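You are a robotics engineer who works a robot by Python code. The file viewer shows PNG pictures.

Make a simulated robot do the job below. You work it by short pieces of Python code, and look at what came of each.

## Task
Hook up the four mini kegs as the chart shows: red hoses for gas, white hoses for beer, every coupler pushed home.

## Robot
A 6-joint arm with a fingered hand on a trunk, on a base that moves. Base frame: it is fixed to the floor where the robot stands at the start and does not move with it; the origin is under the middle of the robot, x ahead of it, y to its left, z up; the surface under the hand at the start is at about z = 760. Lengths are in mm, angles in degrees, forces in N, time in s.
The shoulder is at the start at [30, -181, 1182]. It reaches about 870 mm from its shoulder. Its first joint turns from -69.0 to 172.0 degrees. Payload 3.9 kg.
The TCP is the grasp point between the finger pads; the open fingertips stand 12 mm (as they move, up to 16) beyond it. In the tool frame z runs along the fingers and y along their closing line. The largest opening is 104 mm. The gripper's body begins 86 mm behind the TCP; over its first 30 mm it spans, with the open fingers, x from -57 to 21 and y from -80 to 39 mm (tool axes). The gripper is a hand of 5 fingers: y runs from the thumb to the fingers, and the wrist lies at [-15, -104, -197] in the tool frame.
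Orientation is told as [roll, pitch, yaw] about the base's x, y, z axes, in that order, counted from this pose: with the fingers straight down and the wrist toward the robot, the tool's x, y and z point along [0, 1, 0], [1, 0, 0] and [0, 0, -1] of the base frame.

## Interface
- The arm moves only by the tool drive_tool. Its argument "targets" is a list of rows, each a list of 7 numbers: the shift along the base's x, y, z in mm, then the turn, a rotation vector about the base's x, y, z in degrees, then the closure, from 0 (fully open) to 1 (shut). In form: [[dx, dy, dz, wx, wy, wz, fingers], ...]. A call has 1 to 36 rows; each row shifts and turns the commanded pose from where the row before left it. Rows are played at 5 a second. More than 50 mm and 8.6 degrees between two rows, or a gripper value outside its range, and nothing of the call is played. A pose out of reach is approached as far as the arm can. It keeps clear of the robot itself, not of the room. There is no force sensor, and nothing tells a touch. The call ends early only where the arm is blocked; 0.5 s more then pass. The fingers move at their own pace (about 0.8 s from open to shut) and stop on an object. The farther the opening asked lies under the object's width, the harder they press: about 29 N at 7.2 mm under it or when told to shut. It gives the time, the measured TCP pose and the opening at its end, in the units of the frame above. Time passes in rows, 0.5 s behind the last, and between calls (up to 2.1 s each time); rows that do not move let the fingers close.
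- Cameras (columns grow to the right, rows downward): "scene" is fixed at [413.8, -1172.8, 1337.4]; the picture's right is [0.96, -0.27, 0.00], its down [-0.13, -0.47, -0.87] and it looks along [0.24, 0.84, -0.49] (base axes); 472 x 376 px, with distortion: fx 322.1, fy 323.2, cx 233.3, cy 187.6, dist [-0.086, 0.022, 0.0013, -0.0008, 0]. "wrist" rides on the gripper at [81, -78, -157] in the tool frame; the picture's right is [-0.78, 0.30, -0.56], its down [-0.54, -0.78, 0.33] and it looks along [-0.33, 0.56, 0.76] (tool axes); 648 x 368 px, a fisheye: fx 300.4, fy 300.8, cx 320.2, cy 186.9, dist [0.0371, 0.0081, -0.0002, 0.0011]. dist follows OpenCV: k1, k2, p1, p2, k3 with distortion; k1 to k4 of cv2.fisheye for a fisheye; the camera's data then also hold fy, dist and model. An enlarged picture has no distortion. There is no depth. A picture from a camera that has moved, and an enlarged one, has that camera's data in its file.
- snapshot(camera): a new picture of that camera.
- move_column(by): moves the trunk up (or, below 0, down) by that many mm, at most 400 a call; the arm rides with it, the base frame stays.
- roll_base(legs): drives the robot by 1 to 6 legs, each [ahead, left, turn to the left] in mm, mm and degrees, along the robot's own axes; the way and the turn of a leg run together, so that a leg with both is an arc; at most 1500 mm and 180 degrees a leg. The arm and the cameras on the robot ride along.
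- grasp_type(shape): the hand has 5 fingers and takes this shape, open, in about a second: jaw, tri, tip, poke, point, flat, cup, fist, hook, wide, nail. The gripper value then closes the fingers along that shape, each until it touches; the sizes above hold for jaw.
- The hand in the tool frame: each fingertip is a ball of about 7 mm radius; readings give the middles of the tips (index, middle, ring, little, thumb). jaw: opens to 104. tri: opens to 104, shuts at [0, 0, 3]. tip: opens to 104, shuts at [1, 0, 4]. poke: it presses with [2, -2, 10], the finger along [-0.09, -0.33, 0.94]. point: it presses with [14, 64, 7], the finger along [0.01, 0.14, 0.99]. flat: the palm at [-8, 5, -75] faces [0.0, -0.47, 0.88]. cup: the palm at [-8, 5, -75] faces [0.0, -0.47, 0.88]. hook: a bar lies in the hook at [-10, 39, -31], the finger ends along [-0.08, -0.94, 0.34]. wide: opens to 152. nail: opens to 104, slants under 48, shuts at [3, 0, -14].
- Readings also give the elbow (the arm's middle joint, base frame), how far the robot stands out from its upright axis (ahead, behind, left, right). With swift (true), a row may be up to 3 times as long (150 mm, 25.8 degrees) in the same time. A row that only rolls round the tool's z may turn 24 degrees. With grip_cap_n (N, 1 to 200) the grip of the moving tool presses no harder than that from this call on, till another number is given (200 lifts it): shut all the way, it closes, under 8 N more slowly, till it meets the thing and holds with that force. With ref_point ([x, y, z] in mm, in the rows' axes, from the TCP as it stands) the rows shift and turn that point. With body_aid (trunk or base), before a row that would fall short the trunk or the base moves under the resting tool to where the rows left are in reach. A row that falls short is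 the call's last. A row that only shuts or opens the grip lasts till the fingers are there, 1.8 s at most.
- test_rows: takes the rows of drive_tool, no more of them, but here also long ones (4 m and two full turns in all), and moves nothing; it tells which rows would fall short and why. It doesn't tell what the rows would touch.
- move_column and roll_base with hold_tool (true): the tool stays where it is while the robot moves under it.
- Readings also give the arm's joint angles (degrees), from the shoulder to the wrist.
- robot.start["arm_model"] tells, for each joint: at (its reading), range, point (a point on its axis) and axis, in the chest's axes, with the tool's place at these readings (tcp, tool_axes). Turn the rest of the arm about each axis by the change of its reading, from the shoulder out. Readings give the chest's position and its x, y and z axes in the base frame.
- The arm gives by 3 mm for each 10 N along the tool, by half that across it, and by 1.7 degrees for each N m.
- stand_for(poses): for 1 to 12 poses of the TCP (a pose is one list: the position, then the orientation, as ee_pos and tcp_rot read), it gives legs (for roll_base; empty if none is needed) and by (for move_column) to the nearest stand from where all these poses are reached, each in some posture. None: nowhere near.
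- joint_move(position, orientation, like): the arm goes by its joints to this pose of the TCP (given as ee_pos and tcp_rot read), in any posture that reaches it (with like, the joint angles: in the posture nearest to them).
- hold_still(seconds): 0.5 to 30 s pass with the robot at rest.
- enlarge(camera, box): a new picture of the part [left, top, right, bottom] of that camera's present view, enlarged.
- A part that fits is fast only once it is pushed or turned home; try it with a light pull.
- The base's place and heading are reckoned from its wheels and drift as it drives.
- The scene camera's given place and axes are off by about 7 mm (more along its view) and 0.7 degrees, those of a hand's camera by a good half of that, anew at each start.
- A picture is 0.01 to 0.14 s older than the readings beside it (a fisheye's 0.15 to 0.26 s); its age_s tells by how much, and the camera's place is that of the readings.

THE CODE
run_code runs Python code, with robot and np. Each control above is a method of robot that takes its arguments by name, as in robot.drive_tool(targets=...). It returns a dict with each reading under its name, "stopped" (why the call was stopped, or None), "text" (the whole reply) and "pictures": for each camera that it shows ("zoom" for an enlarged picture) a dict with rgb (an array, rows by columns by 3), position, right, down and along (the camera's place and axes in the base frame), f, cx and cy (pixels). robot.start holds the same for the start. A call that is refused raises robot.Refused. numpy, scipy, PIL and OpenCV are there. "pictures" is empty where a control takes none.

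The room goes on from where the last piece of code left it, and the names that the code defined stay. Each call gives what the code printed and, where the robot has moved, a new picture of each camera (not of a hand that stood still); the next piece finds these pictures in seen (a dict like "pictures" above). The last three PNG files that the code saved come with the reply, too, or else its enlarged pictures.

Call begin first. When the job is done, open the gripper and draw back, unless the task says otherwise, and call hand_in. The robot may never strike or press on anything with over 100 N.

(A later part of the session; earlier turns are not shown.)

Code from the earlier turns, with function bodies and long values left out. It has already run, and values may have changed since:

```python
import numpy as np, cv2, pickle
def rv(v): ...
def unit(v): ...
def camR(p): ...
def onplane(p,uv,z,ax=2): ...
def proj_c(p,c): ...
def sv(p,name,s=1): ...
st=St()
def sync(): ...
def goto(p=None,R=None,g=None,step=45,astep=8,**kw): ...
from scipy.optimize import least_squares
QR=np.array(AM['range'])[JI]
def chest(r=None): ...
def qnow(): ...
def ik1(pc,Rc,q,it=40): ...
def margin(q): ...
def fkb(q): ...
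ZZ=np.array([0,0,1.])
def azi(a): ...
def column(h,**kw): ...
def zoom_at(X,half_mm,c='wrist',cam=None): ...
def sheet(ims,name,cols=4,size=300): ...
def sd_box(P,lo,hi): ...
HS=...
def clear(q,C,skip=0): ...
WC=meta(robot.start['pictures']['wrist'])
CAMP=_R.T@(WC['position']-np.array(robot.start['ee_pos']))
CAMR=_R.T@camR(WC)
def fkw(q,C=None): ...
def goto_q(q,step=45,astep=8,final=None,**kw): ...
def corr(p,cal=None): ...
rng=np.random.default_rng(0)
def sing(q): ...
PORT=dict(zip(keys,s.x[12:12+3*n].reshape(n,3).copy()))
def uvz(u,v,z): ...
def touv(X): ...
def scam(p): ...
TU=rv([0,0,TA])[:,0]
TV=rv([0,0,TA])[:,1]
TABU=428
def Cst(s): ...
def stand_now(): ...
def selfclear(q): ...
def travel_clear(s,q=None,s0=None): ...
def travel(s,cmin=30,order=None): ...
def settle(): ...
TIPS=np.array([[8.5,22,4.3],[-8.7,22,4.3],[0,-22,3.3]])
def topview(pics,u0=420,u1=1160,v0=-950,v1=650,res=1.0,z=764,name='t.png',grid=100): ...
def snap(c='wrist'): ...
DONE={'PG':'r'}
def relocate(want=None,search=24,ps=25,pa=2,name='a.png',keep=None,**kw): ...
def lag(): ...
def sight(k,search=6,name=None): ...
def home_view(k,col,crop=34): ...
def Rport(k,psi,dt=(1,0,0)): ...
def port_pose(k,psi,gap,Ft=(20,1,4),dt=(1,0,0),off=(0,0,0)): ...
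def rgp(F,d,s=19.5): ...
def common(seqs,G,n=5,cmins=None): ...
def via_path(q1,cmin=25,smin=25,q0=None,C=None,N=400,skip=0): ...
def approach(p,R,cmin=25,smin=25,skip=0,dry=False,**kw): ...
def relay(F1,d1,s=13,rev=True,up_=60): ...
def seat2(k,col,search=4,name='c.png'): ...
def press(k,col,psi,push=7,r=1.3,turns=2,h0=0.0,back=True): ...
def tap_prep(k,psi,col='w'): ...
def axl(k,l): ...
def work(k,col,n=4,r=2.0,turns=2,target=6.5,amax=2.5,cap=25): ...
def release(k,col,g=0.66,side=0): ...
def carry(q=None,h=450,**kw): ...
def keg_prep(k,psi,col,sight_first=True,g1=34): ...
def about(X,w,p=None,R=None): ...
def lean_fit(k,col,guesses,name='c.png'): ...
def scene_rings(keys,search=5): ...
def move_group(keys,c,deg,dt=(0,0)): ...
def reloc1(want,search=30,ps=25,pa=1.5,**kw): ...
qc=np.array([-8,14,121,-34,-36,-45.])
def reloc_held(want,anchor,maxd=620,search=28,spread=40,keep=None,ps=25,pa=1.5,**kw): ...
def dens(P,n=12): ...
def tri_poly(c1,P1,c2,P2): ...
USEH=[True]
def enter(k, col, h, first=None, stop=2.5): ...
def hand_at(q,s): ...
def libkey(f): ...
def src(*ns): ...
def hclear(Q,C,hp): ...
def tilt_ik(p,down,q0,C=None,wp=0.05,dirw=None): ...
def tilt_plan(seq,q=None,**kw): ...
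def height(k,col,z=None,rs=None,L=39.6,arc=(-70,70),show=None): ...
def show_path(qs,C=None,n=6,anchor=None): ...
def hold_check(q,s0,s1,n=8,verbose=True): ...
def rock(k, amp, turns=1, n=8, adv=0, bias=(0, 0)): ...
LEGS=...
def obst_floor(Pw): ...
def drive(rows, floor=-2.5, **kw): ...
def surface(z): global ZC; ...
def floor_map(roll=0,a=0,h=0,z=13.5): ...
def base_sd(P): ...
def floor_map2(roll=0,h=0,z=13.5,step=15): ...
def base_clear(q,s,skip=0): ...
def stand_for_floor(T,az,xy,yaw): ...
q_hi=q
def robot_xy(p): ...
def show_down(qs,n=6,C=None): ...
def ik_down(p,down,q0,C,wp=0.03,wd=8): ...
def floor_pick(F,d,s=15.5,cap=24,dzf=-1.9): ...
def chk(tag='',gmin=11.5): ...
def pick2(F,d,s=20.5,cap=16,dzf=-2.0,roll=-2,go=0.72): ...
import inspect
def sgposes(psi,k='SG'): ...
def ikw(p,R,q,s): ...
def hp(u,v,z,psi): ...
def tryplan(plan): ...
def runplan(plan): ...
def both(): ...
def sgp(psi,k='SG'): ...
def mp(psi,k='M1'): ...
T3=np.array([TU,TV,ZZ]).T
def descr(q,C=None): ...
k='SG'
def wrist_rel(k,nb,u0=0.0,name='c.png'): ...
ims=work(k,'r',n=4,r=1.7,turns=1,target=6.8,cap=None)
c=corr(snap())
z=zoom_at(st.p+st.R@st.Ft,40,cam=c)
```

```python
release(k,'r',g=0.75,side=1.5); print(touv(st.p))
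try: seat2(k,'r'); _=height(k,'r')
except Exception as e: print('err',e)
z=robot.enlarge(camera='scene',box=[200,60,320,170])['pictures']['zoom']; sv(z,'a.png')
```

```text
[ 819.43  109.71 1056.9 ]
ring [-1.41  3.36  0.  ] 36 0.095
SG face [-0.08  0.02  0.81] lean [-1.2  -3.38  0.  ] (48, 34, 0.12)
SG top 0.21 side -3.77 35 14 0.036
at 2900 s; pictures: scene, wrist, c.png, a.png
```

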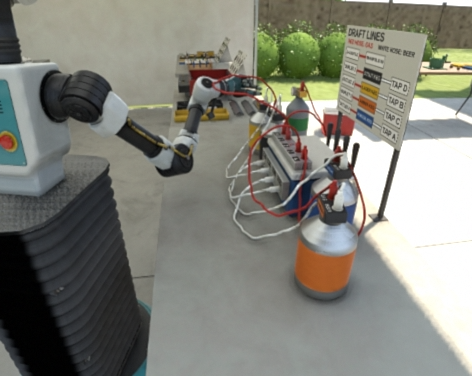

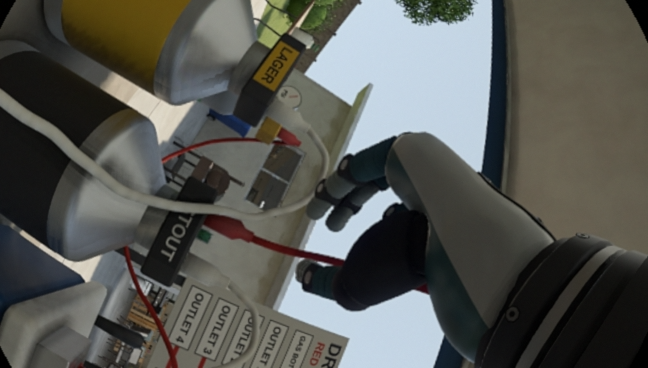

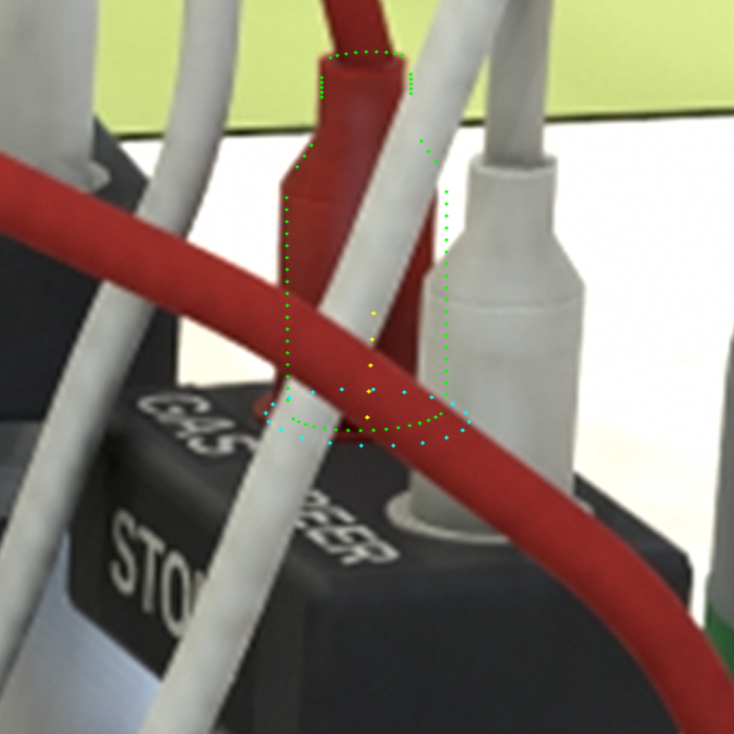

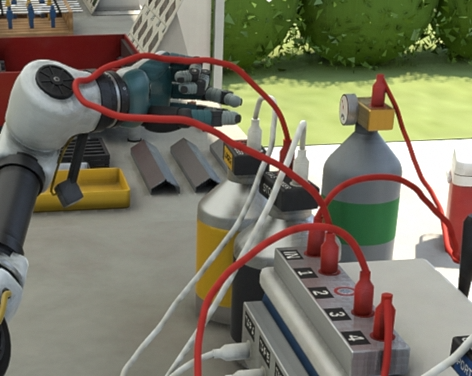

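```python
DONE['SG']='r'
z=robot.enlarge(camera='scene',box=[190,62,270,126])['pictures']['zoom']; sv(z,'a.png',2)
descr(qnow())
```

```text
[ 36.  25.  86. -39. -55. -33.] [ 815.  110. 1061.] down [ 1.   -0.03  0.09] pin [-0.08  0.04 -1.  ] fing [ 0.97 -0.21 -0.09] wr [ 602.   48. 1091.] cam [639.  70. 992.] 74 125 207
at 2900 s; pictures: a.png
```

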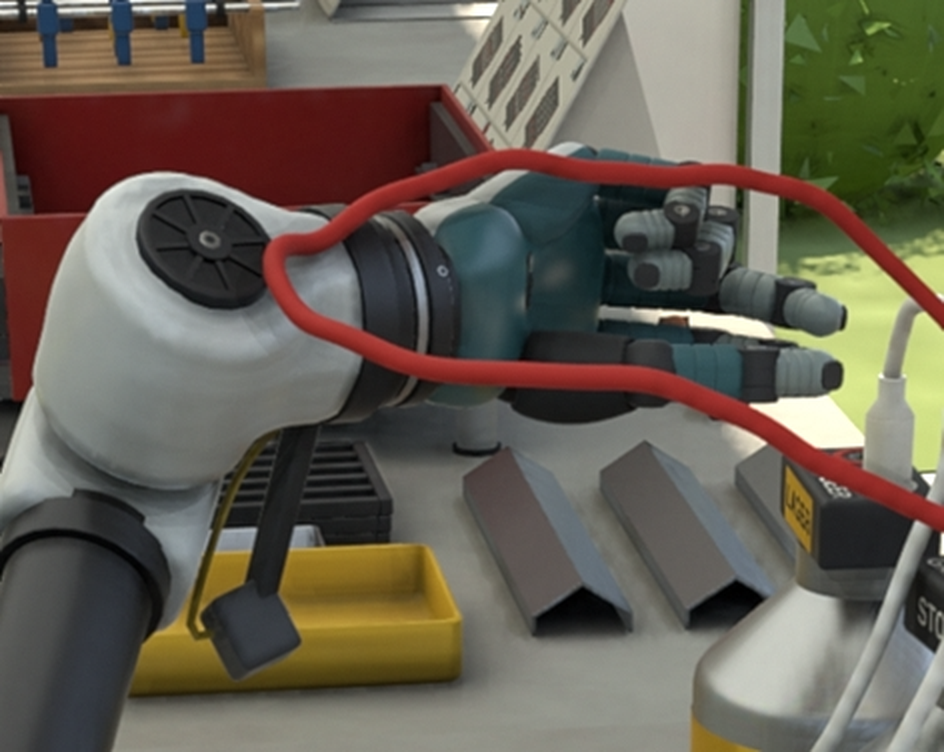

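```python
p=st.cp-90*TU+70*TV+5*ZZ; q1,e=ikw(p,st.cR,qnow(),stand_now()); descr(q1); print(e)
assert e<1 and margin(q1)>5
goto(p,step=10); settle()
z=robot.enlarge(camera='scene',box=[150,50,330,240])['pictures']['zoom']; sv(z,'a.png',2)
```

```text
[ 44.   8.  80. -56. -55. -34.] [ 729.  184. 1064.] down [ 1.   -0.02  0.09] pin [-0.08  0.04 -1.  ] fing [ 0.97 -0.2  -0.09] wr [ 517.  122. 1094.] cam [554. 143. 995.] 105 120 182
0.006964764702743942
at 2904 s; pictures: scene, wrist, a.png
```

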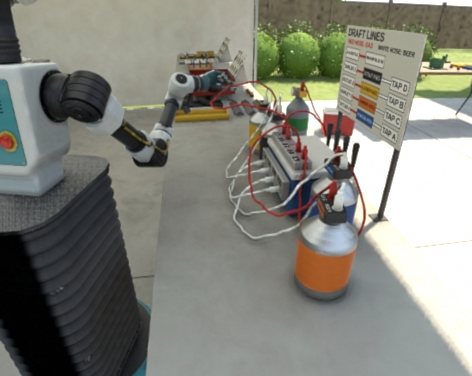

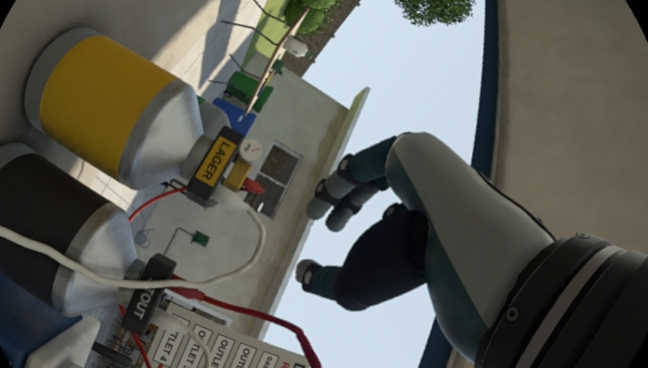

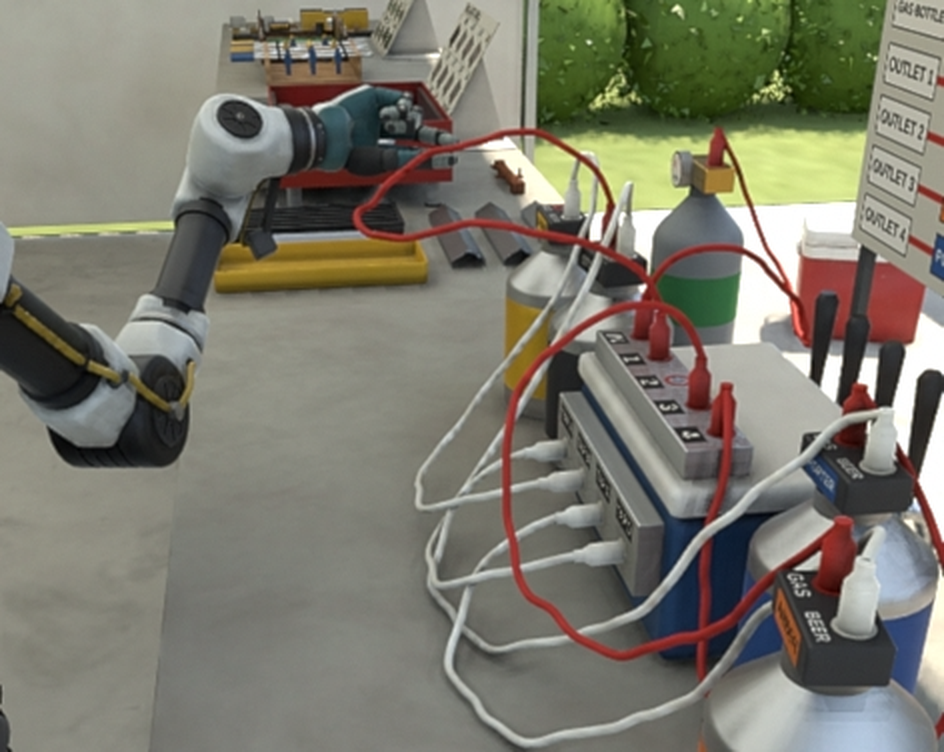

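```python
print(LEGS); print(HS.round()); print(TIPS)
for n in ['obst','selfclear','Cst','surface','base_sd','chest','fkb','topview','tri','scam','corr']:
    try: src(n)
    except Exception as e: print(n,e)
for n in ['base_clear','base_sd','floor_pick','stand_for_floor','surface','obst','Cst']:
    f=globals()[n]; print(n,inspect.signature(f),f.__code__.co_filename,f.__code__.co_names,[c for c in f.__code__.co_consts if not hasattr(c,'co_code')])
print(robot.start['arm_model']); print(st.r['text'])
```

```text
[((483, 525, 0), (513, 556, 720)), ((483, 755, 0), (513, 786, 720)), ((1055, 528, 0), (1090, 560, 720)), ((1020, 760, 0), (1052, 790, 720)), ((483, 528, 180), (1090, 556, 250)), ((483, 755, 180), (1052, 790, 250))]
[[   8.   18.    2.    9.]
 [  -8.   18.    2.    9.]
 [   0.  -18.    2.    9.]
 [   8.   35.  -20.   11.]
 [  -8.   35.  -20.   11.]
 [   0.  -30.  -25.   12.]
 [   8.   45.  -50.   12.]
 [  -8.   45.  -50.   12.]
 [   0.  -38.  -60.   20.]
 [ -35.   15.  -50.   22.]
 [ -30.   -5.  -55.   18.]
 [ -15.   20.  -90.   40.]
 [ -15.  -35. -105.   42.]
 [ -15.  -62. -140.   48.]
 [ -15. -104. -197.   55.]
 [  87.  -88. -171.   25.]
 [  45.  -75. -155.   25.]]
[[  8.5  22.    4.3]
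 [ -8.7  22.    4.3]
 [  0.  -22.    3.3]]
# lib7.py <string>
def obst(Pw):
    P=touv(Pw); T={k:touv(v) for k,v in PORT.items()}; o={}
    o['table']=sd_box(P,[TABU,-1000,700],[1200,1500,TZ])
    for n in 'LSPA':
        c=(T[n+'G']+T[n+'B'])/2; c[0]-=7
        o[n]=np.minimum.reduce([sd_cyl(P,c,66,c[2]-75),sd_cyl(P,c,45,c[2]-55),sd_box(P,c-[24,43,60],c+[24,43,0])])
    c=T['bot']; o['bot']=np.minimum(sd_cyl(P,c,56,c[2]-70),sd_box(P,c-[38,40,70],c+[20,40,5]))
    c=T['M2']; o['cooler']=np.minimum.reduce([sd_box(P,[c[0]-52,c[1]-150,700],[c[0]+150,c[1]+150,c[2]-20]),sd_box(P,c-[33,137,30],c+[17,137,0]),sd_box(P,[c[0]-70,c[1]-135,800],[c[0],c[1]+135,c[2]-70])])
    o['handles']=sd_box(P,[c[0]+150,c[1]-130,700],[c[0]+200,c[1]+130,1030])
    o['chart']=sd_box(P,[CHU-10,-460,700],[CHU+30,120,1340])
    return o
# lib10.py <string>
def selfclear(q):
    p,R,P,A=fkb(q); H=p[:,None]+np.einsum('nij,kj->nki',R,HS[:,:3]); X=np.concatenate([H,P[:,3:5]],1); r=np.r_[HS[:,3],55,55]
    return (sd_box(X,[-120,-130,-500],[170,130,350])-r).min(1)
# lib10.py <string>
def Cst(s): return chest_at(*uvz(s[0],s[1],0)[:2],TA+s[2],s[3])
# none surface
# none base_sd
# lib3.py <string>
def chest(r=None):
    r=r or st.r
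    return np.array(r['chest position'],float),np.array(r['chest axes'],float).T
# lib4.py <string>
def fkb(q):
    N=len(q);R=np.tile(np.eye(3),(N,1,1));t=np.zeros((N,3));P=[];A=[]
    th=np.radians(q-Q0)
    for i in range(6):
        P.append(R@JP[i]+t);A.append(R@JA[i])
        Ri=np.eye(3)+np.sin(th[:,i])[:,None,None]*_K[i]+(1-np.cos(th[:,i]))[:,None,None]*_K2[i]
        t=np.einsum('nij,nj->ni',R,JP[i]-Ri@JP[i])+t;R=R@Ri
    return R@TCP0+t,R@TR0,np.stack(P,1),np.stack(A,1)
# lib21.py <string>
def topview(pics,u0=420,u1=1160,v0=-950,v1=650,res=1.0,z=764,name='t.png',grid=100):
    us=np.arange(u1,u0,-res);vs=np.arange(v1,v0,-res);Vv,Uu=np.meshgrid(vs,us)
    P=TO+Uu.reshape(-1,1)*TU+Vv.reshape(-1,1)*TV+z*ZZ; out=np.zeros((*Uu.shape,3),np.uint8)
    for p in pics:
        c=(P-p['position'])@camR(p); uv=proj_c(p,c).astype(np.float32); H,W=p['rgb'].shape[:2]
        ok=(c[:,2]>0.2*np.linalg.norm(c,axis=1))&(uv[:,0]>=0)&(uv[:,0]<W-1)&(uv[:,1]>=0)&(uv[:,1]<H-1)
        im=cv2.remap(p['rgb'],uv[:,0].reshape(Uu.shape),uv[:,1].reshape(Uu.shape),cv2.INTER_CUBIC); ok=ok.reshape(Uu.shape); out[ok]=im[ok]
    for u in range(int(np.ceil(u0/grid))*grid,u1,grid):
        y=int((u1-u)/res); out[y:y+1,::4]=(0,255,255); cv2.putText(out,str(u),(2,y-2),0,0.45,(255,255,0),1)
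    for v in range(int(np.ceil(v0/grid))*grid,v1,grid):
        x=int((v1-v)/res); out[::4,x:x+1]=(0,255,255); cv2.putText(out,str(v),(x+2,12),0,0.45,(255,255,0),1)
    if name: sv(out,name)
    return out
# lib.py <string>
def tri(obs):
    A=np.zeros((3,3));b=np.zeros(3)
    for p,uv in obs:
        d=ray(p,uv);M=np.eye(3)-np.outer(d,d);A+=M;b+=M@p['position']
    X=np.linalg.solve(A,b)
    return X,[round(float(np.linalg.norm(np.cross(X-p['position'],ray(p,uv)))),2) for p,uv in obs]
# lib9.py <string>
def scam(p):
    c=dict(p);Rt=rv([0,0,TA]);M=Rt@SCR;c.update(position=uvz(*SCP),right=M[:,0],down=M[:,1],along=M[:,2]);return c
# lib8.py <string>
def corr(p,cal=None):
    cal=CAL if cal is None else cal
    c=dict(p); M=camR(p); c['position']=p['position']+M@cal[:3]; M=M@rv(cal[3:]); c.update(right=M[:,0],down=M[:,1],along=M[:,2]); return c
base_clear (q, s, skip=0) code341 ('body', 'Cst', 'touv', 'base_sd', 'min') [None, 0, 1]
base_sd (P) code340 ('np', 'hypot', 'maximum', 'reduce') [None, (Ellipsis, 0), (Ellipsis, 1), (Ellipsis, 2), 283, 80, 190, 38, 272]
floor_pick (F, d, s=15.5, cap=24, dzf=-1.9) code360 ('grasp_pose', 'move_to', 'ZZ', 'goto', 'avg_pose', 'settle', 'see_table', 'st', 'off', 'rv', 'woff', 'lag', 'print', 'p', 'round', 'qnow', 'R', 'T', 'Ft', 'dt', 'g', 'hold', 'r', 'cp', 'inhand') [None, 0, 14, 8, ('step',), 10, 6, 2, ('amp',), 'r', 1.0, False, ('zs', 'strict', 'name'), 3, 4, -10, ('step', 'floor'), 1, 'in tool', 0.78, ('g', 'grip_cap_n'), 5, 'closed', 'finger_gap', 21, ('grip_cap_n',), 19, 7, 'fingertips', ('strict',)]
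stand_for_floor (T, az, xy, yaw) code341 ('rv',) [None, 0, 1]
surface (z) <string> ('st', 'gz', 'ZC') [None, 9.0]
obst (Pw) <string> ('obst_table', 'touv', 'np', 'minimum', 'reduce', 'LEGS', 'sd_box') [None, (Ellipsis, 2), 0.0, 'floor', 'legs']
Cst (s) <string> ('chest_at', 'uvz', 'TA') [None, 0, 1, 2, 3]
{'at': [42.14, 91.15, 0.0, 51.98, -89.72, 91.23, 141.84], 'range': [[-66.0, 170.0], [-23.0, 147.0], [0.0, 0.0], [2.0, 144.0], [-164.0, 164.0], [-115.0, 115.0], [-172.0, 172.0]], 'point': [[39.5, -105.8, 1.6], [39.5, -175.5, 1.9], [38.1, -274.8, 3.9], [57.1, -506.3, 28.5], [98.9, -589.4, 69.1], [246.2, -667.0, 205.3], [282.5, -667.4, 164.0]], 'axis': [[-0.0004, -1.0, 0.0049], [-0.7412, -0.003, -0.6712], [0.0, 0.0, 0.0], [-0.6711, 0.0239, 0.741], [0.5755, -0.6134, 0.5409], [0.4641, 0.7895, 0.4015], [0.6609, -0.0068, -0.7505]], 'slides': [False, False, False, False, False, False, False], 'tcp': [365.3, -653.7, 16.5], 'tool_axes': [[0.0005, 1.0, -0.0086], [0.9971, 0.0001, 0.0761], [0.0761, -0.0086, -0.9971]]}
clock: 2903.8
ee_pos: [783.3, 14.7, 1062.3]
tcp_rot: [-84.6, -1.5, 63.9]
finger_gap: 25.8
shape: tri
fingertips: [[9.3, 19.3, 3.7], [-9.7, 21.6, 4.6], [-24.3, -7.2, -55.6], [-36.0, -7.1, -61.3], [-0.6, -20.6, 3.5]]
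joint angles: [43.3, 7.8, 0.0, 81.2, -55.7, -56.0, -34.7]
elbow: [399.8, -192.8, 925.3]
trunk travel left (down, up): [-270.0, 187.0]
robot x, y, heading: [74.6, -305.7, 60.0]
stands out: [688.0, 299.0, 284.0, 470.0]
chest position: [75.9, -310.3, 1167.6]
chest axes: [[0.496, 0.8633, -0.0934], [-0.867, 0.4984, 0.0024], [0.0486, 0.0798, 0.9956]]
at 2904 s; pictures: none, as the robot has not moved
```

```python
from scipy.optimize import minimize
TIPP=np.array([14,64,0.])   # centre of the index tip's ball in shape 'point'
HP=np.array([[14,64,0,7],[13,59,-28,10],[12,52,-58,12],[-10,22,-36,22],[-36,20,-42,22],[0,-28,-36,22],[0,-34,-62,20],[-15,20,-90,40],[-15,-35,-105,42],[-15,-62,-140,48],[-15,-104,-197,58],[87,-88,-171,26],[45,-75,-155,25]],float)
def bodyP(q,s,H=None):
    H=HP if H is None else H
    cp,cR=Cst(s); p,R,P,A=fkb(np.atleast_2d(q)); Hh=p[:,None]+np.einsum('nij,kj->nki',R,H[:,:3])
    t=np.linspace(0,1,7)[None,:,None]
    F=P[:,4:5]*(1-t)+P[:,3:4]*t; E=P[:,3:4]*.5+P[:,2:3]*.5; U=P[:,2:3]*(1-t)+P[:,1:2]*t
    X=np.concatenate([Hh,F,E,U],1)@cR.T+cp
    return touv(X[0]),np.r_[H[:,3],[55]*7,60,[65]*7],cR@R[0]
def clearP(q,s,H=None):
    X,r,R=bodyP(q,s,H)
    legs=np.minimum.reduce([sd_box(X,np.array(a,float),np.array(b,float)) for a,b in LEGS])-r
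    top=sd_box(X,[TABU,-1000,715],[1200,2000,758])-r
    fl=(X[:,2]-r)[1:]
    Bp=(X-[s[0],s[1],0])@rv([0,0,s[2]]); bs=base_sd(Bp)-r
    return legs,top,fl,bs[:len(X)-8],X,R
print(TABU)
def solve_rake(ut,vt,zt,x0,umax=125,w=None):
    def res(x):
        q=x[:6]; s=(x[6],x[7],x[8],0); legs,top,fl,bs,X,R=clearP(q,s); m=np.minimum(q-QR[:,0],QR[:,1]-q)
        return np.concatenate([(X[0]-[ut,vt,zt])*2,np.maximum(0,45-legs)/4,np.maximum(0,35-top)/4,np.maximum(0,14-fl)/2,np.maximum(0,40-bs)/4,np.maximum(0,12-m)/2,[max(0,x[6]-umax),max(0,22-q[2])/2,max(0,14-abs(q[4]))/2,max(0,40-selfclear(q[None])[0])/4,max(0,70-x[8])/2,max(0,x[8]-110)/2]])
    r=least_squares(res,x0,max_nfev=80); return r
outs=[]
for i in range(40):
    x0=np.r_[rng.uniform(-30,30),rng.uniform(10,70),rng.uniform(20,50),rng.uniform(-150,150),rng.choice([-1,1])*rng.uniform(15,60),rng.uniform(-150,150),80,520,rng.uniform(75,105)]
    r=solve_rake(748,645,8,x0); outs.append((r.cost,r.x))
outs.sort(key=lambda t:t[0])
for c,x in outs[:10]:
    s=(*x[6:],0); legs,top,fl,bs,X,R=clearP(x[:6],s); print(round(c,1),x.round(),'tip',X[0].round(),'legs',round(legs.min()),'top',round(top.min()),'fl',round(fl.min()),'base',round(bs.min()),'sing',sing(x[:6]).round(),'x',(R[:,0]@T3).round(2),'z',(R[:,2]@T3).round(2))
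```

```text
428
717.8 [  39.   21.   18.  112.   14. -162.  134.  639.   57.] tip [744. 646.  16.] legs 34 top -47 fl 24 base 105 sing [0.] x [-0.75 -0.26 -0.6 ] z [ 0.61 -0.61 -0.5 ]
720.9 [ 37.  18.  18.  35. -11. 129. 135. 628.  58.] tip [744. 646.  17.] legs 23 top -41 fl 28 base 141 sing [6.] x [ 0.93 -0.25  0.27] z [ 0.37  0.67 -0.64]
720.9 [ 37.  18.  18.  35. -11. 129. 135. 628.  58.] tip [744. 646.  17.] legs 23 top -41 fl 28 base 141 sing [6.] x [ 0.93 -0.25  0.27] z [ 0.37  0.67 -0.64]
720.9 [ 37.  18.  18.  35. -11. 129. 135. 628.  59.] tip [744. 646.  17.] legs 23 top -41 fl 28 base 141 sing [6.] x [ 0.93 -0.25  0.27] z [ 0.37  0.67 -0.64]
720.9 [ 37.  18.  18.  35. -11. 129. 135. 628.  59.] tip [744. 646.  17.] legs 23 top -41 fl 28 base 141 sing [6.] x [ 0.93 -0.25  0.27] z [ 0.37  0.67 -0.64]
720.9 [ 37.  18.  18.  35. -11. 129. 135. 628.  58.] tip [744. 646.  17.] legs 23 top -41 fl 28 base 141 sing [6.] x [ 0.93 -0.25  0.27] z [ 0.37  0.67 -0.64]
721.0 [ 37.  18.  18.  35. -11. 128. 135. 630.  58.] tip [744. 646.  17.] legs 23 top -41 fl 28 base 140 sing [6.] x [ 0.93 -0.25  0.27] z [ 0.37  0.68 -0.64]
722.5 [ 37.  18.  18.  35. -11. 130. 135. 620.  60.] tip [744. 646.  17.] legs 23 top -41 fl 28 base 141 sing [5.] x [ 0.93 -0.26  0.27] z [ 0.37  0.67 -0.64]
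729.8 [  39.   21.   17.  113.   14. -165.  134.  624.   59.] tip [744. 646.  17.] legs 33 top -46 fl 24 base 108 sing [1.] x [-0.73 -0.34 -0.59] z [ 0.65 -0.59 -0.48]
730.7 [ 37.  19.  17.  36. -11. 132. 136. 608.  62.] tip [743. 646.  17.] legs 23 top -40 fl 29 base 143 sing [4.] x [ 0.93 -0.25  0.27] z [ 0.37  0.67 -0.64]
at 2904 s; pictures: none, as the robot has not moved
```

```python
USEH[0]=True
column(440); print(touv(st.p))
print(travel_clear((0,350,74,440)))
travel((0,350,74)); qs=via_path(qc); sync()
for q in qs: goto_q(q,step=35,astep=7); sync()
relocate(['LG'],search=30,zmin=1100,keep=[],dmax=520) if False else None
print(touv(st.p),[k for k in PORT if k not in DONE])
```

```text
[ 730.67  180.42 1231.2 ]
{'turn_first': np.float64(215.0597920827126), 'move_first': np.float64(215.17405248454534)}
stand [ -3. 349.  74. 439.] move_first 215
[ 492.61  696.01 1113.4 ] ['LG', 'M2']
at 2914 s; pictures: scene, wrist
```

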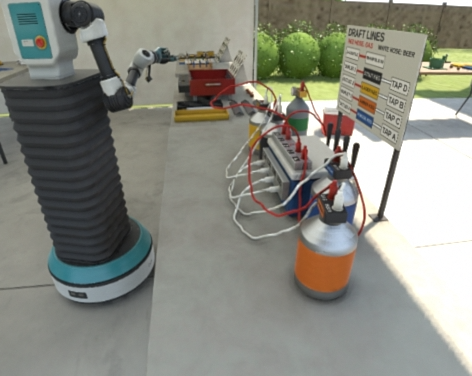

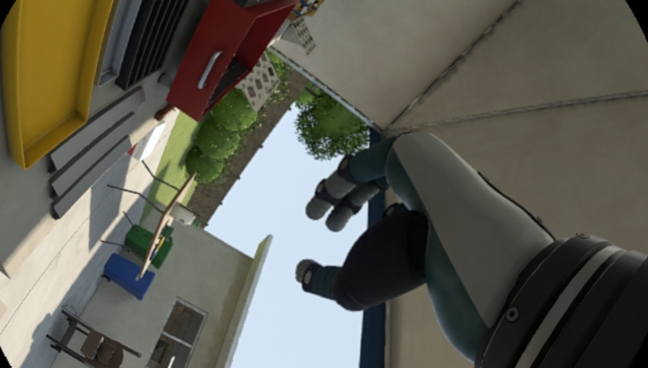

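```python
def look_ik(cpos,target,q0,s,px=(190,150),wc=0.05,wq=0.02):
    C=Cst(s); cpos=uvz(*cpos); target=uvz(*target)
    def res(q):
        P,R=fkw(q,C); c=P+R@CAMP; M=R@CAMR; d=M.T@unit(target-c); m=np.minimum(q-QR[:,0],QR[:,1]-q)
        dd=M.T@M@dwant
        return np.concatenate([(c-cpos)*wc,(d-dwant)*20,wq*(q-q0),np.maximum(0,15-m)/3,[max(0,25-abs(q[4]))/3,max(0,35-q[2])/3,max(0,8-q[1])/3,max(0,55-sing(q)[0])/5,max(0,60-clear(q,C)[0])/5,max(0,50-selfclear(q[None])[0])/5,max(0,60-np.min(base_clear(q,s)))/5]])
    a=(np.array(px,float)-[WC['cx'],WC['cy']])/WC['f']; th=np.linalg.norm(a); dwant=np.r_[np.sin(th)*a/th,np.cos(th)]
    r=least_squares(res,q0,max_nfev=80); return r.x,r.cost
surface(0)
s=(-120,470,75,0)
for cp in [(200,650,420),(230,480,380),(230,830,420)]:
    L=[]
    for q0 in [qc,np.array([10,30,70,-30,-50,40.]),np.array([10,30,70,30,-50,-40.]),np.array([0,40,90,-60,-60,60.]),q_hi]:
        q,c=look_ik(cp,(800,650,0),np.array(q0,float),s,wq=0.004); L.append((c,q))
    for c,q in sorted(L,key=lambda t:t[0])[:3]: print(round(c,2),end=' '); descr(q,Cst(s))
```

```text
0.01 [ -3.  10. 114. -48. -65. -23.] [388. 687. 397.] down [0.79 0.55 0.28] pin [-0.44 -0.43 -0.79] fing [ 0.88 -0.39 -0.28] wr [203. 686. 521.] cam [200. 650. 420.] 95 143 50
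0.01 [-21.  20. 116. -57. -70.  59.] [380. 590. 386.] down [ 0.72 -0.18  0.68] pin [-0.39  0.58 -0.72] fing [ 0.6  -0.43 -0.68] wr [196. 594. 511.] cam [200. 650. 420.] 96 135 99
0.03 [-16.  20. 118. -53. -69.  32.] [390. 620. 399.] down [0.84 0.05 0.54] pin [-0.48  0.26 -0.84] fing [ 0.69 -0.48 -0.54] wr [204. 622. 523.] cam [200. 650. 420.] 113 130 97
0.01 [-21.  14. 101. -64. -39. -42.] [361. 611. 323.] down [0.35 0.93 0.08] pin [ 0.15 -0.92 -0.35] fing [ 0.98  0.19 -0.08] wr [180. 553. 441.] cam [230. 480. 380.] 136 89 78
0.02 [-36.  36. 106. -69. -51.  39.] [410. 550. 370.] down [0.87 0.38 0.32] pin [-0.37 -0.33 -0.87] fing [ 0.93 -0.19 -0.32] wr [227. 495. 486.] cam [230. 480. 380.] 82 114 141
0.04 [-34.  34. 107. -68. -49.  28.] [405. 561. 367.] down [0.84 0.47 0.28] pin [-0.32 -0.45 -0.84] fing [ 0.95 -0.15 -0.28] wr [222. 506. 484.] cam [230. 480. 380.] 90 109 136
0.09 [  9.   8. 112. 125. 100. -82.] [325. 701. 309.] down [-0.04 -0.45  0.89] pin [0.42 0.91 0.04] fing [ 0.42 -0.15 -0.89] wr [152. 758. 438.] cam [230. 829. 418.] 136 135 50
0.1 [ 14.   7. 102. -57. -86.  39.] [390. 718. 387.] down [ 0.73 -0.15  0.67] pin [-0.23  0.65 -0.73] fing [ 0.45 -0.6  -0.67] wr [216. 776. 514.] cam [234. 827. 421.] 60 171 65
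0.11 [ 14.   7. 102. -57. -86.  39.] [390. 718. 387.] down [ 0.73 -0.15  0.67] pin [-0.23  0.64 -0.73] fing [ 0.45 -0.6  -0.67] wr [216. 776. 514.] cam [234. 827. 421.] 60 171 65
at 2914 s; pictures: none, as the robot has not moved
```

```python
travel((-170,470,75)); s=stand_now()
qA,c=look_ik((170,650,420),(800,650,0),np.array([-21,20,116,-57,-70,59.]),(*s[:3],0),wq=0.004); descr(qA,Cst((*s[:3],0)))
P,R=fkw(qA,Cst((*s[:3],0)))
# the same tool pose, straight above, for each trunk height
q=qA
for h in (0,60,120,200,300,440):
    C=Cst((*s[:3],h)); dz=C[0][2]-Cst((*s[:3],0))[0][2]; q,e=ik1(C[1].T@(P+dz*ZZ-C[0]),C[1].T@R,q); print(h,round(dz),round(e,1),end=' '); descr(q,C)
qtop=q
```

```text
stand [-171.  475.   74.  439.] move_first 247
[-21.  25. 115. -55. -71.  60.] [352. 592. 391.] down [ 0.73 -0.18  0.65] pin [-0.38  0.56 -0.73] fing [ 0.62 -0.43 -0.65] wr [164. 595. 512.] cam [170. 650. 420.] 122 128 124
0 0 0.0 [-21.  25. 115. -55. -71.  60.] [352. 592. 391.] down [ 0.73 -0.18  0.65] pin [-0.38  0.56 -0.73] fing [ 0.62 -0.43 -0.65] wr [164. 595. 512.] cam [170. 650. 420.] 122 128 124
60 77 0.0 [-22.  23. 113. -54. -71.  55.] [352. 592. 468.] down [ 0.73 -0.18  0.65] pin [-0.38  0.56 -0.73] fing [ 0.62 -0.43 -0.65] wr [164. 595. 589.] cam [170. 650. 497.] 122 138 116
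120 148 0.0 [-23.  21. 111. -53. -70.  51.] [352. 592. 539.] down [ 0.73 -0.18  0.65] pin [-0.38  0.56 -0.73] fing [ 0.62 -0.43 -0.65] wr [164. 595. 660.] cam [170. 650. 568.] 103 147 109
200 235 0.0 [-24.  19. 107. -53. -70.  47.] [352. 592. 626.] down [ 0.73 -0.18  0.65] pin [-0.38  0.56 -0.73] fing [ 0.62 -0.43 -0.65] wr [164. 595. 747.] cam [170. 650. 655.] 62 150 101
300 340 0.0 [-24.  18. 103. -53. -69.  44.] [352. 592. 731.] down [ 0.73 -0.18  0.65] pin [-0.38  0.56 -0.73] fing [ 0.62 -0.43 -0.65] wr [164. 595. 852.] cam [170. 650. 760.] 51 149 95
440 477 0.0 [-25.  17. 101. -53. -68.  43.] [352. 592. 868.] down [ 0.73 -0.18  0.65] pin [-0.38  0.56 -0.73] fing [ 0.62 -0.43 -0.65] wr [164. 595. 989.] cam [170. 650. 897.] 130 148 91
at 2916 s; pictures: scene, wrist
```

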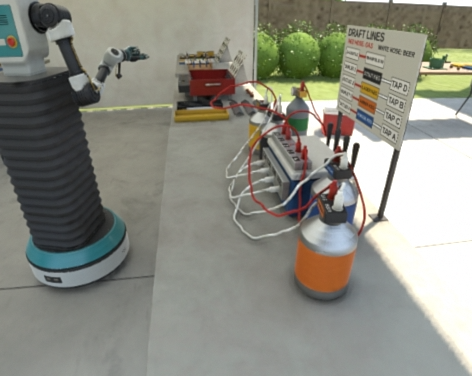

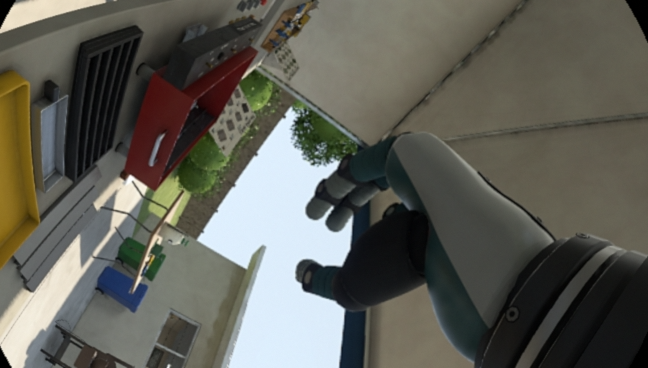

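```python
qs=via_path(qtop); sync()
for q in qs: goto_q(q,step=35,astep=7); sync()
PIC=[]
settle(); PIC.append(corr(snap()))
for h in (300,170,0):
    column(h); settle(); PIC.append(corr(snap())); print(h,touv(st.p).round(),qnow().round(),round(clear(qnow(),chest())[0]))
def upright(p,f=420,W=900,H=700,az=0,el=-30):
    # re-project a picture to a level pinhole camera
    fw=np.cos(np.radians(el))*azi(az)+np.sin(np.radians(el))*ZZ; rt=unit(np.cross(fw,ZZ)); dn=np.cross(fw,rt)
    xx,yy=np.meshgrid((np.arange(W)-W/2)/f,(np.arange(H)-H/2)/f); D=xx.reshape(-1,1)*rt+yy.reshape(-1,1)*dn+fw
    c=D@camR(p); uv=proj_c(p,c).astype(np.float32); im=cv2.remap(p['rgb'],uv[:,0].reshape(H,W),uv[:,1].reshape(H,W),cv2.INTER_CUBIC); im[(c[:,2]<0.05).reshape(H,W)]=0
    return dict(rgb=im,position=p['position'],right=rt,down=dn,along=fw,f=f,cx=W/2,cy=H/2)
UPI=[upright(p,el=-35) for p in PIC]
sheet([u['rgb'][:,100:800] for u in UPI],'a.png',cols=2,size=700)
```

```text
300 [357. 595. 728.] [-24.  18. 104. -53. -69.  44.] 50
170 [356. 596. 597.] [-23.  20. 109. -52. -71.  47.] 67
0 [356. 597. 428.] [-24.  30. 123. -50. -77.  58.] 116
at 2929 s; pictures: scene, wrist, a.png
```

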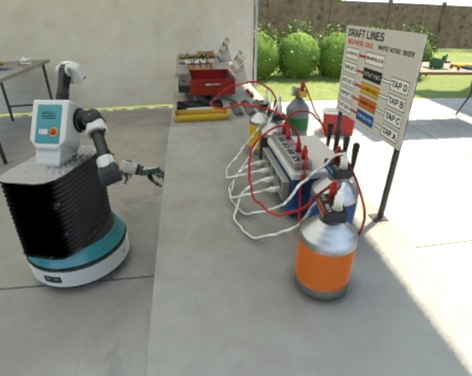

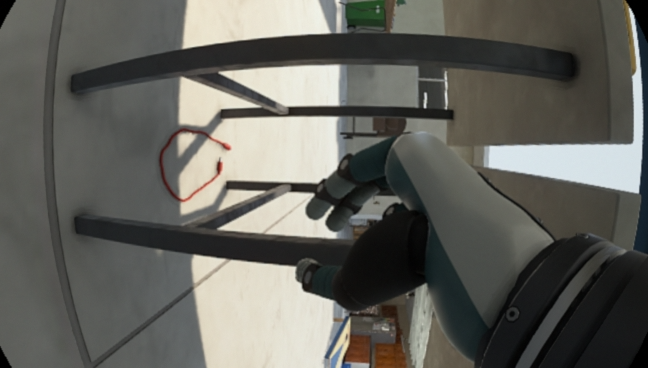

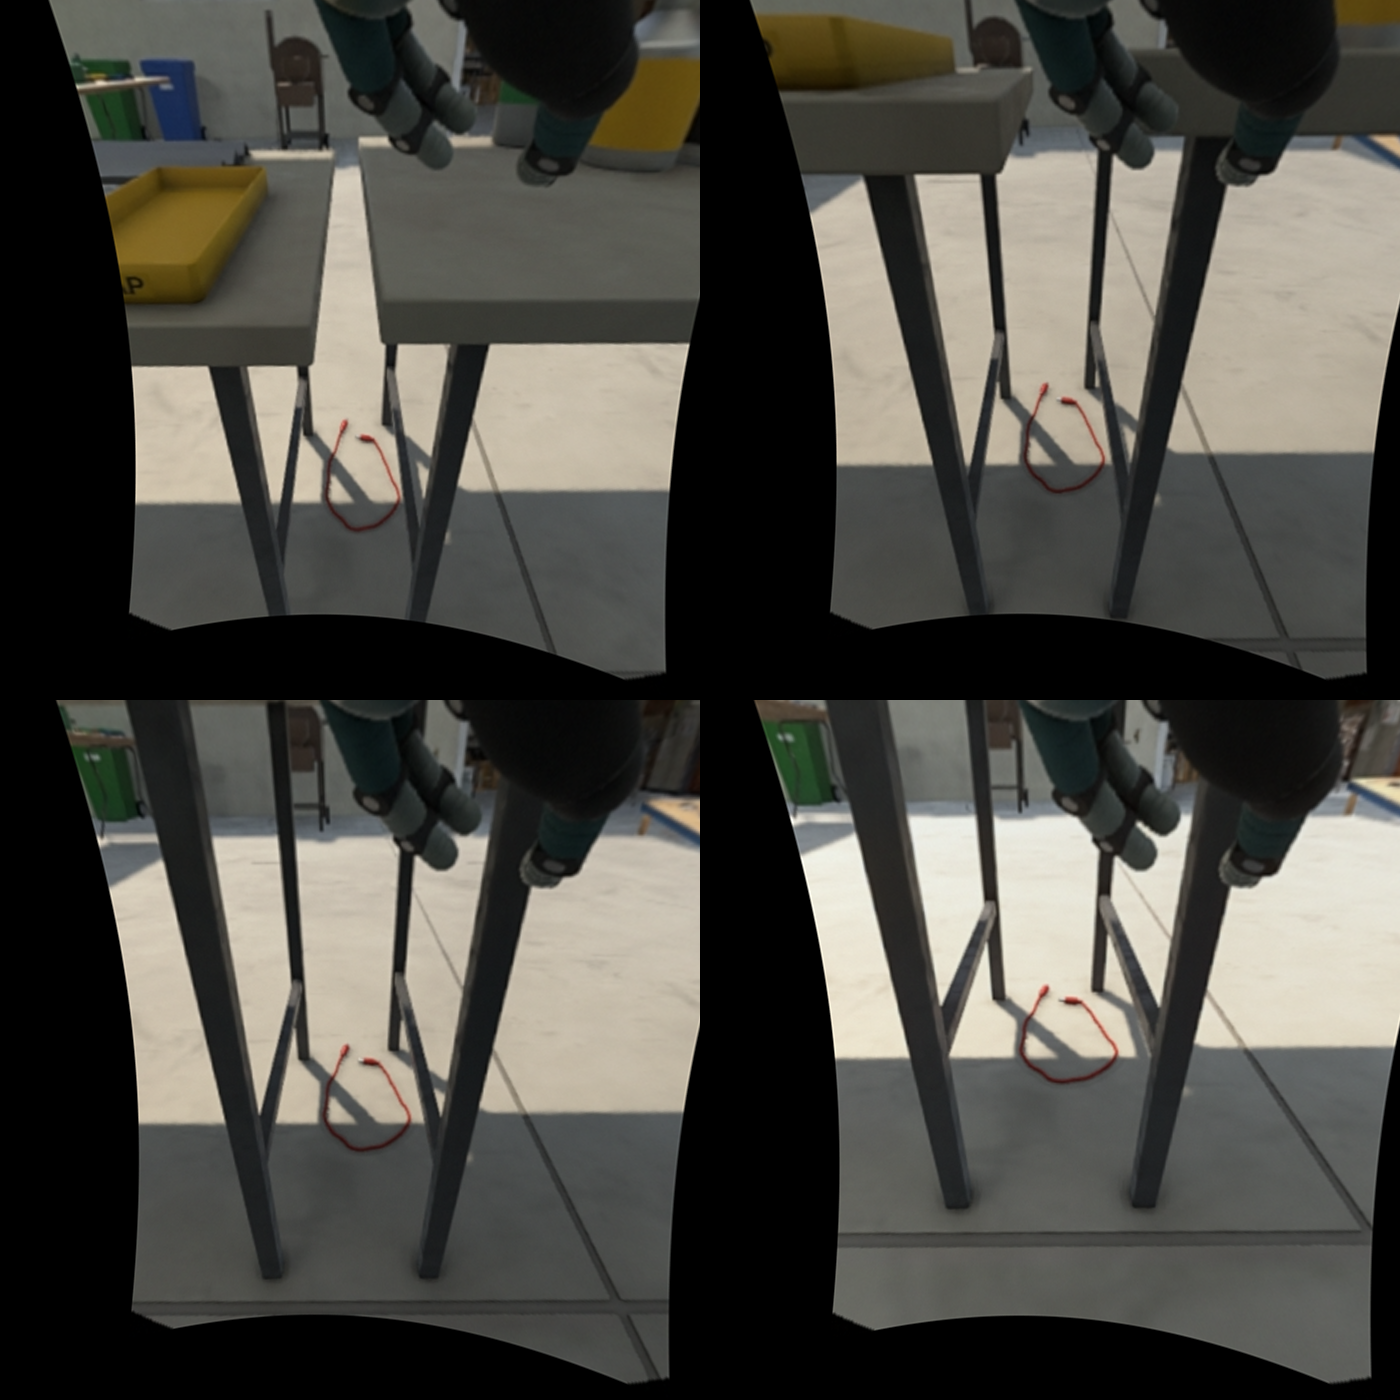

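```python
for p in UPI: p.setdefault('fy',p['f'])
def rayU(p,uv): return unit((uv[0]+100-p['cx'])/p['f']*p['right']+(uv[1]-p['cy'])/p['f']*p['down']+p['along'])
def plU(p,uv,z): d=rayU(p,uv); return touv(p['position']+d*(z-p['position'][2])/d[2])
def triU(obs):
    A=np.zeros((3,3));b=np.zeros(3)
    for p,uv in obs: d=rayU(p,uv);M=np.eye(3)-np.outer(d,d);A+=M;b+=M@p['position']
    return touv(np.linalg.solve(A,b))
print('main top corner',plU(UPI[0],(381,303),757), 'edge',plU(UPI[0],(690,303),757))
print('main bottom',triU([(UPI[0],(560,342)),(UPI[1],(600,133))]))
print('other top',triU([(UPI[0],(314,331)),(UPI[1],(295,104))]),'bottom',triU([(UPI[0],(312,364)),(UPI[1],(300,173))]))
im=topview([PIC[3]],u0=400,u1=1150,v0=450,v1=850,res=0.7,z=2,name=None,grid=50); im2=topview([PIC[2]],u0=400,u1=1150,v0=450,v1=850,res=0.7,z=2,name=None,grid=50)
sv(np.hstack([im,im2]),'t.png')
print(touv(PIC[3]['position']),stand_now())
```

```text
main top corner [424.19 628.67 757.  ] edge [424.19 417.79 757.  ]
main bottom [431.81 502.69 721.48]
other top [421.47 677.47 735.91] bottom [430.13 679.77 700.46]
[171.47 653.7  456.09] (np.float64(-170.66035581240075), np.float64(474.37600320896536), np.float64(74.31577986526796), -0.0)
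at 2929 s; pictures: t.png
```

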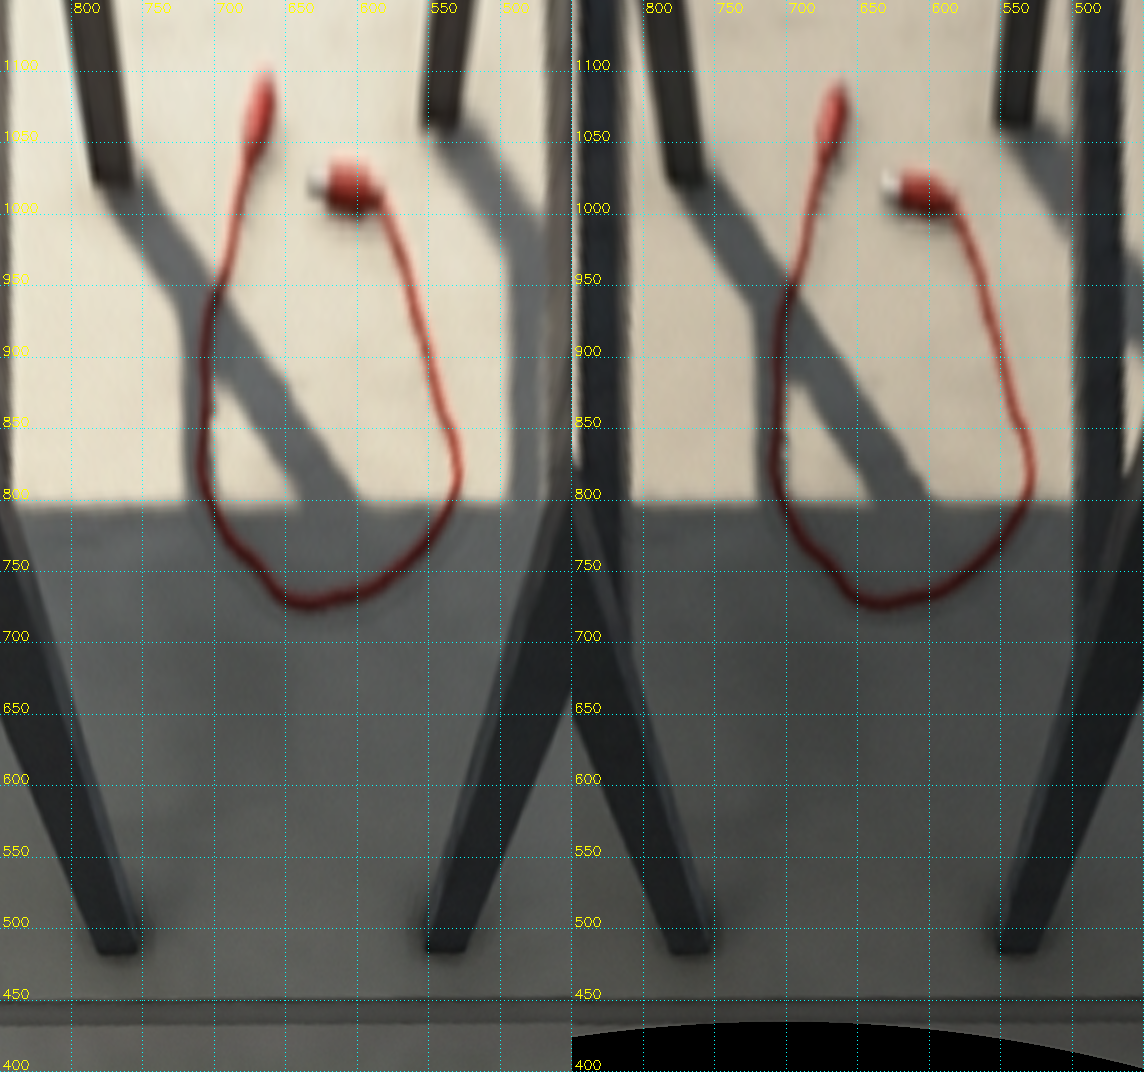

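```python
column(200); print(touv(st.p).round()); column(440); print(touv(st.p).round(),qnow().round())
qs=via_path(qc); sync()
for q in qs: goto_q(q,step=35,astep=7); sync()
sc=scam(snap('scene')); print('scene cam',touv(sc['position']))
for name,uv in [('cooler L',(323,138)),('cooler R',(352,138)),('post',(256,108)),('wall base',(100,110)),('left table leg',(5,163))]: print(name,touv(onplane(sc,uv,0)).round())
z=robot.enlarge(camera='scene',box=[230,30,472,223])['pictures']['zoom']; sv(z,'a.png',2)
```

```text
[355. 596. 626.]
[357. 595. 866.] [-24.  17. 101. -53. -68.  43.]
scene cam [  550.73 -1122.53  1344.4 ]
cooler L [2083. 2249.    0.]
cooler R [2430. 2205.    0.]
post [1557. 3610.    0.]
wall base [-816. 3936.    0.]
left table leg [-1395.  2101.     0.]
at 2939 s; pictures: scene, wrist, a.png
```

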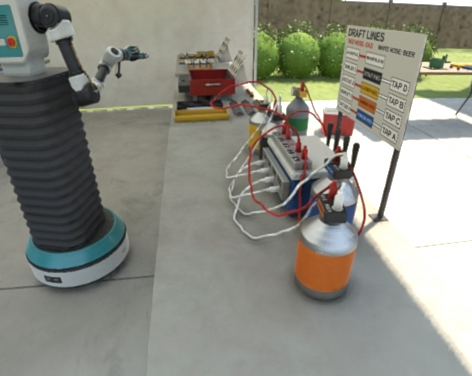

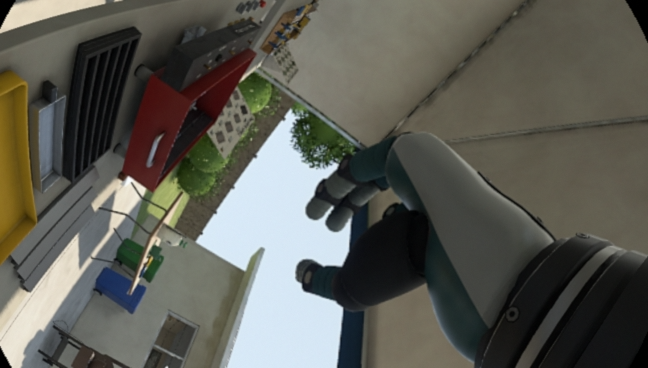

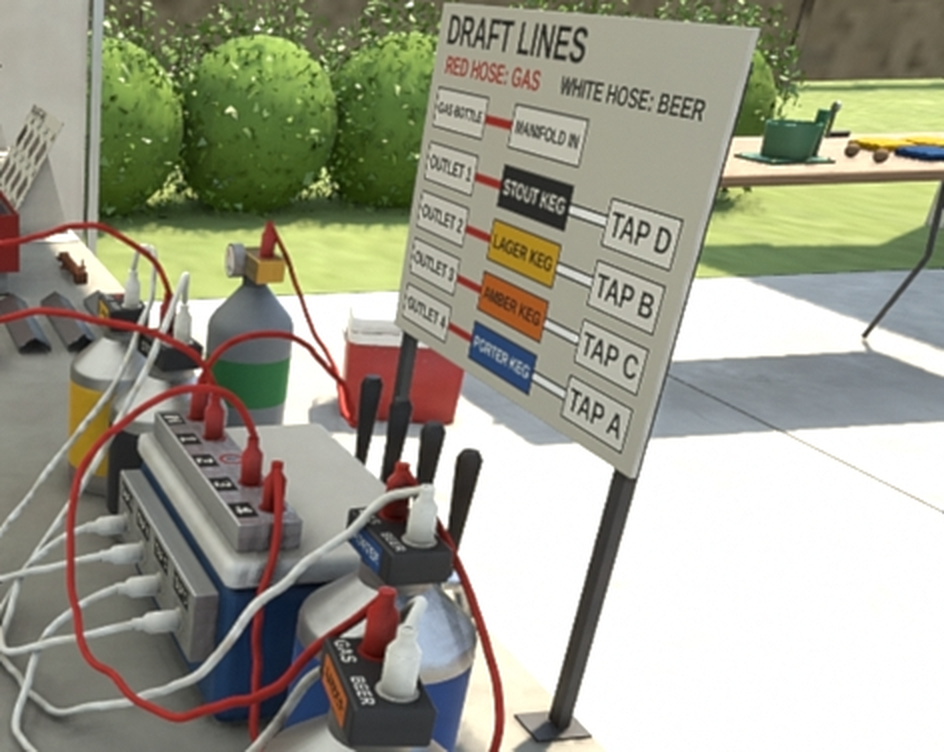

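```python
travel((-150,-650,74)); travel((-150,-650,0)); s=stand_now()
VW=[]
for cp,tg in [((250,-850,1150),(1500,-1500,0)),((200,-950,1150),(600,-2300,0))]:
    q,c=look_ik(cp,tg,qnow(),s,px=(200,150),wq=0.01); descr(q); print(c)
    qs=via_path(q); sync()
    for q in qs: goto_q(q,step=40,astep=8); sync()
    settle(); VW.append(corr(snap()))
sv(np.vstack([upright(VW[0],f=330,W=1000,H=620,az=-25,el=-25)['rgb'],upright(VW[1],f=330,W=1000,H=620,az=-70,el=-25)['rgb']]),'a.png')
```

```text
stand [-145. -648.   74.  438.] turn_first 337
stand [-149. -653.    1.  438.] move_first 304
[ 16.   8. 117. -16. -79. -19.] [ 361. -991. 1089.] down [ 0.57 -0.2   0.8 ] pin [-0.    0.82 -0.57] fing [ 0.25 -0.55 -0.8 ] wr [ 212. -910. 1234.] cam [ 247. -849. 1152.] 341 138 65
0.1749096043278957
[  20.   19.  109.  -26. -100.  -55.] [  277. -1119.  1112.] down [0.76 0.54 0.37] pin [-0.51  0.41 -0.76] fing [-0.18 -0.91 -0.37] wr [ 232. -951. 1252.] cam [ 198. -947. 1150.] 353 135 128
0.12865818582899974
at 2955 s; pictures: scene, wrist, a.png
```

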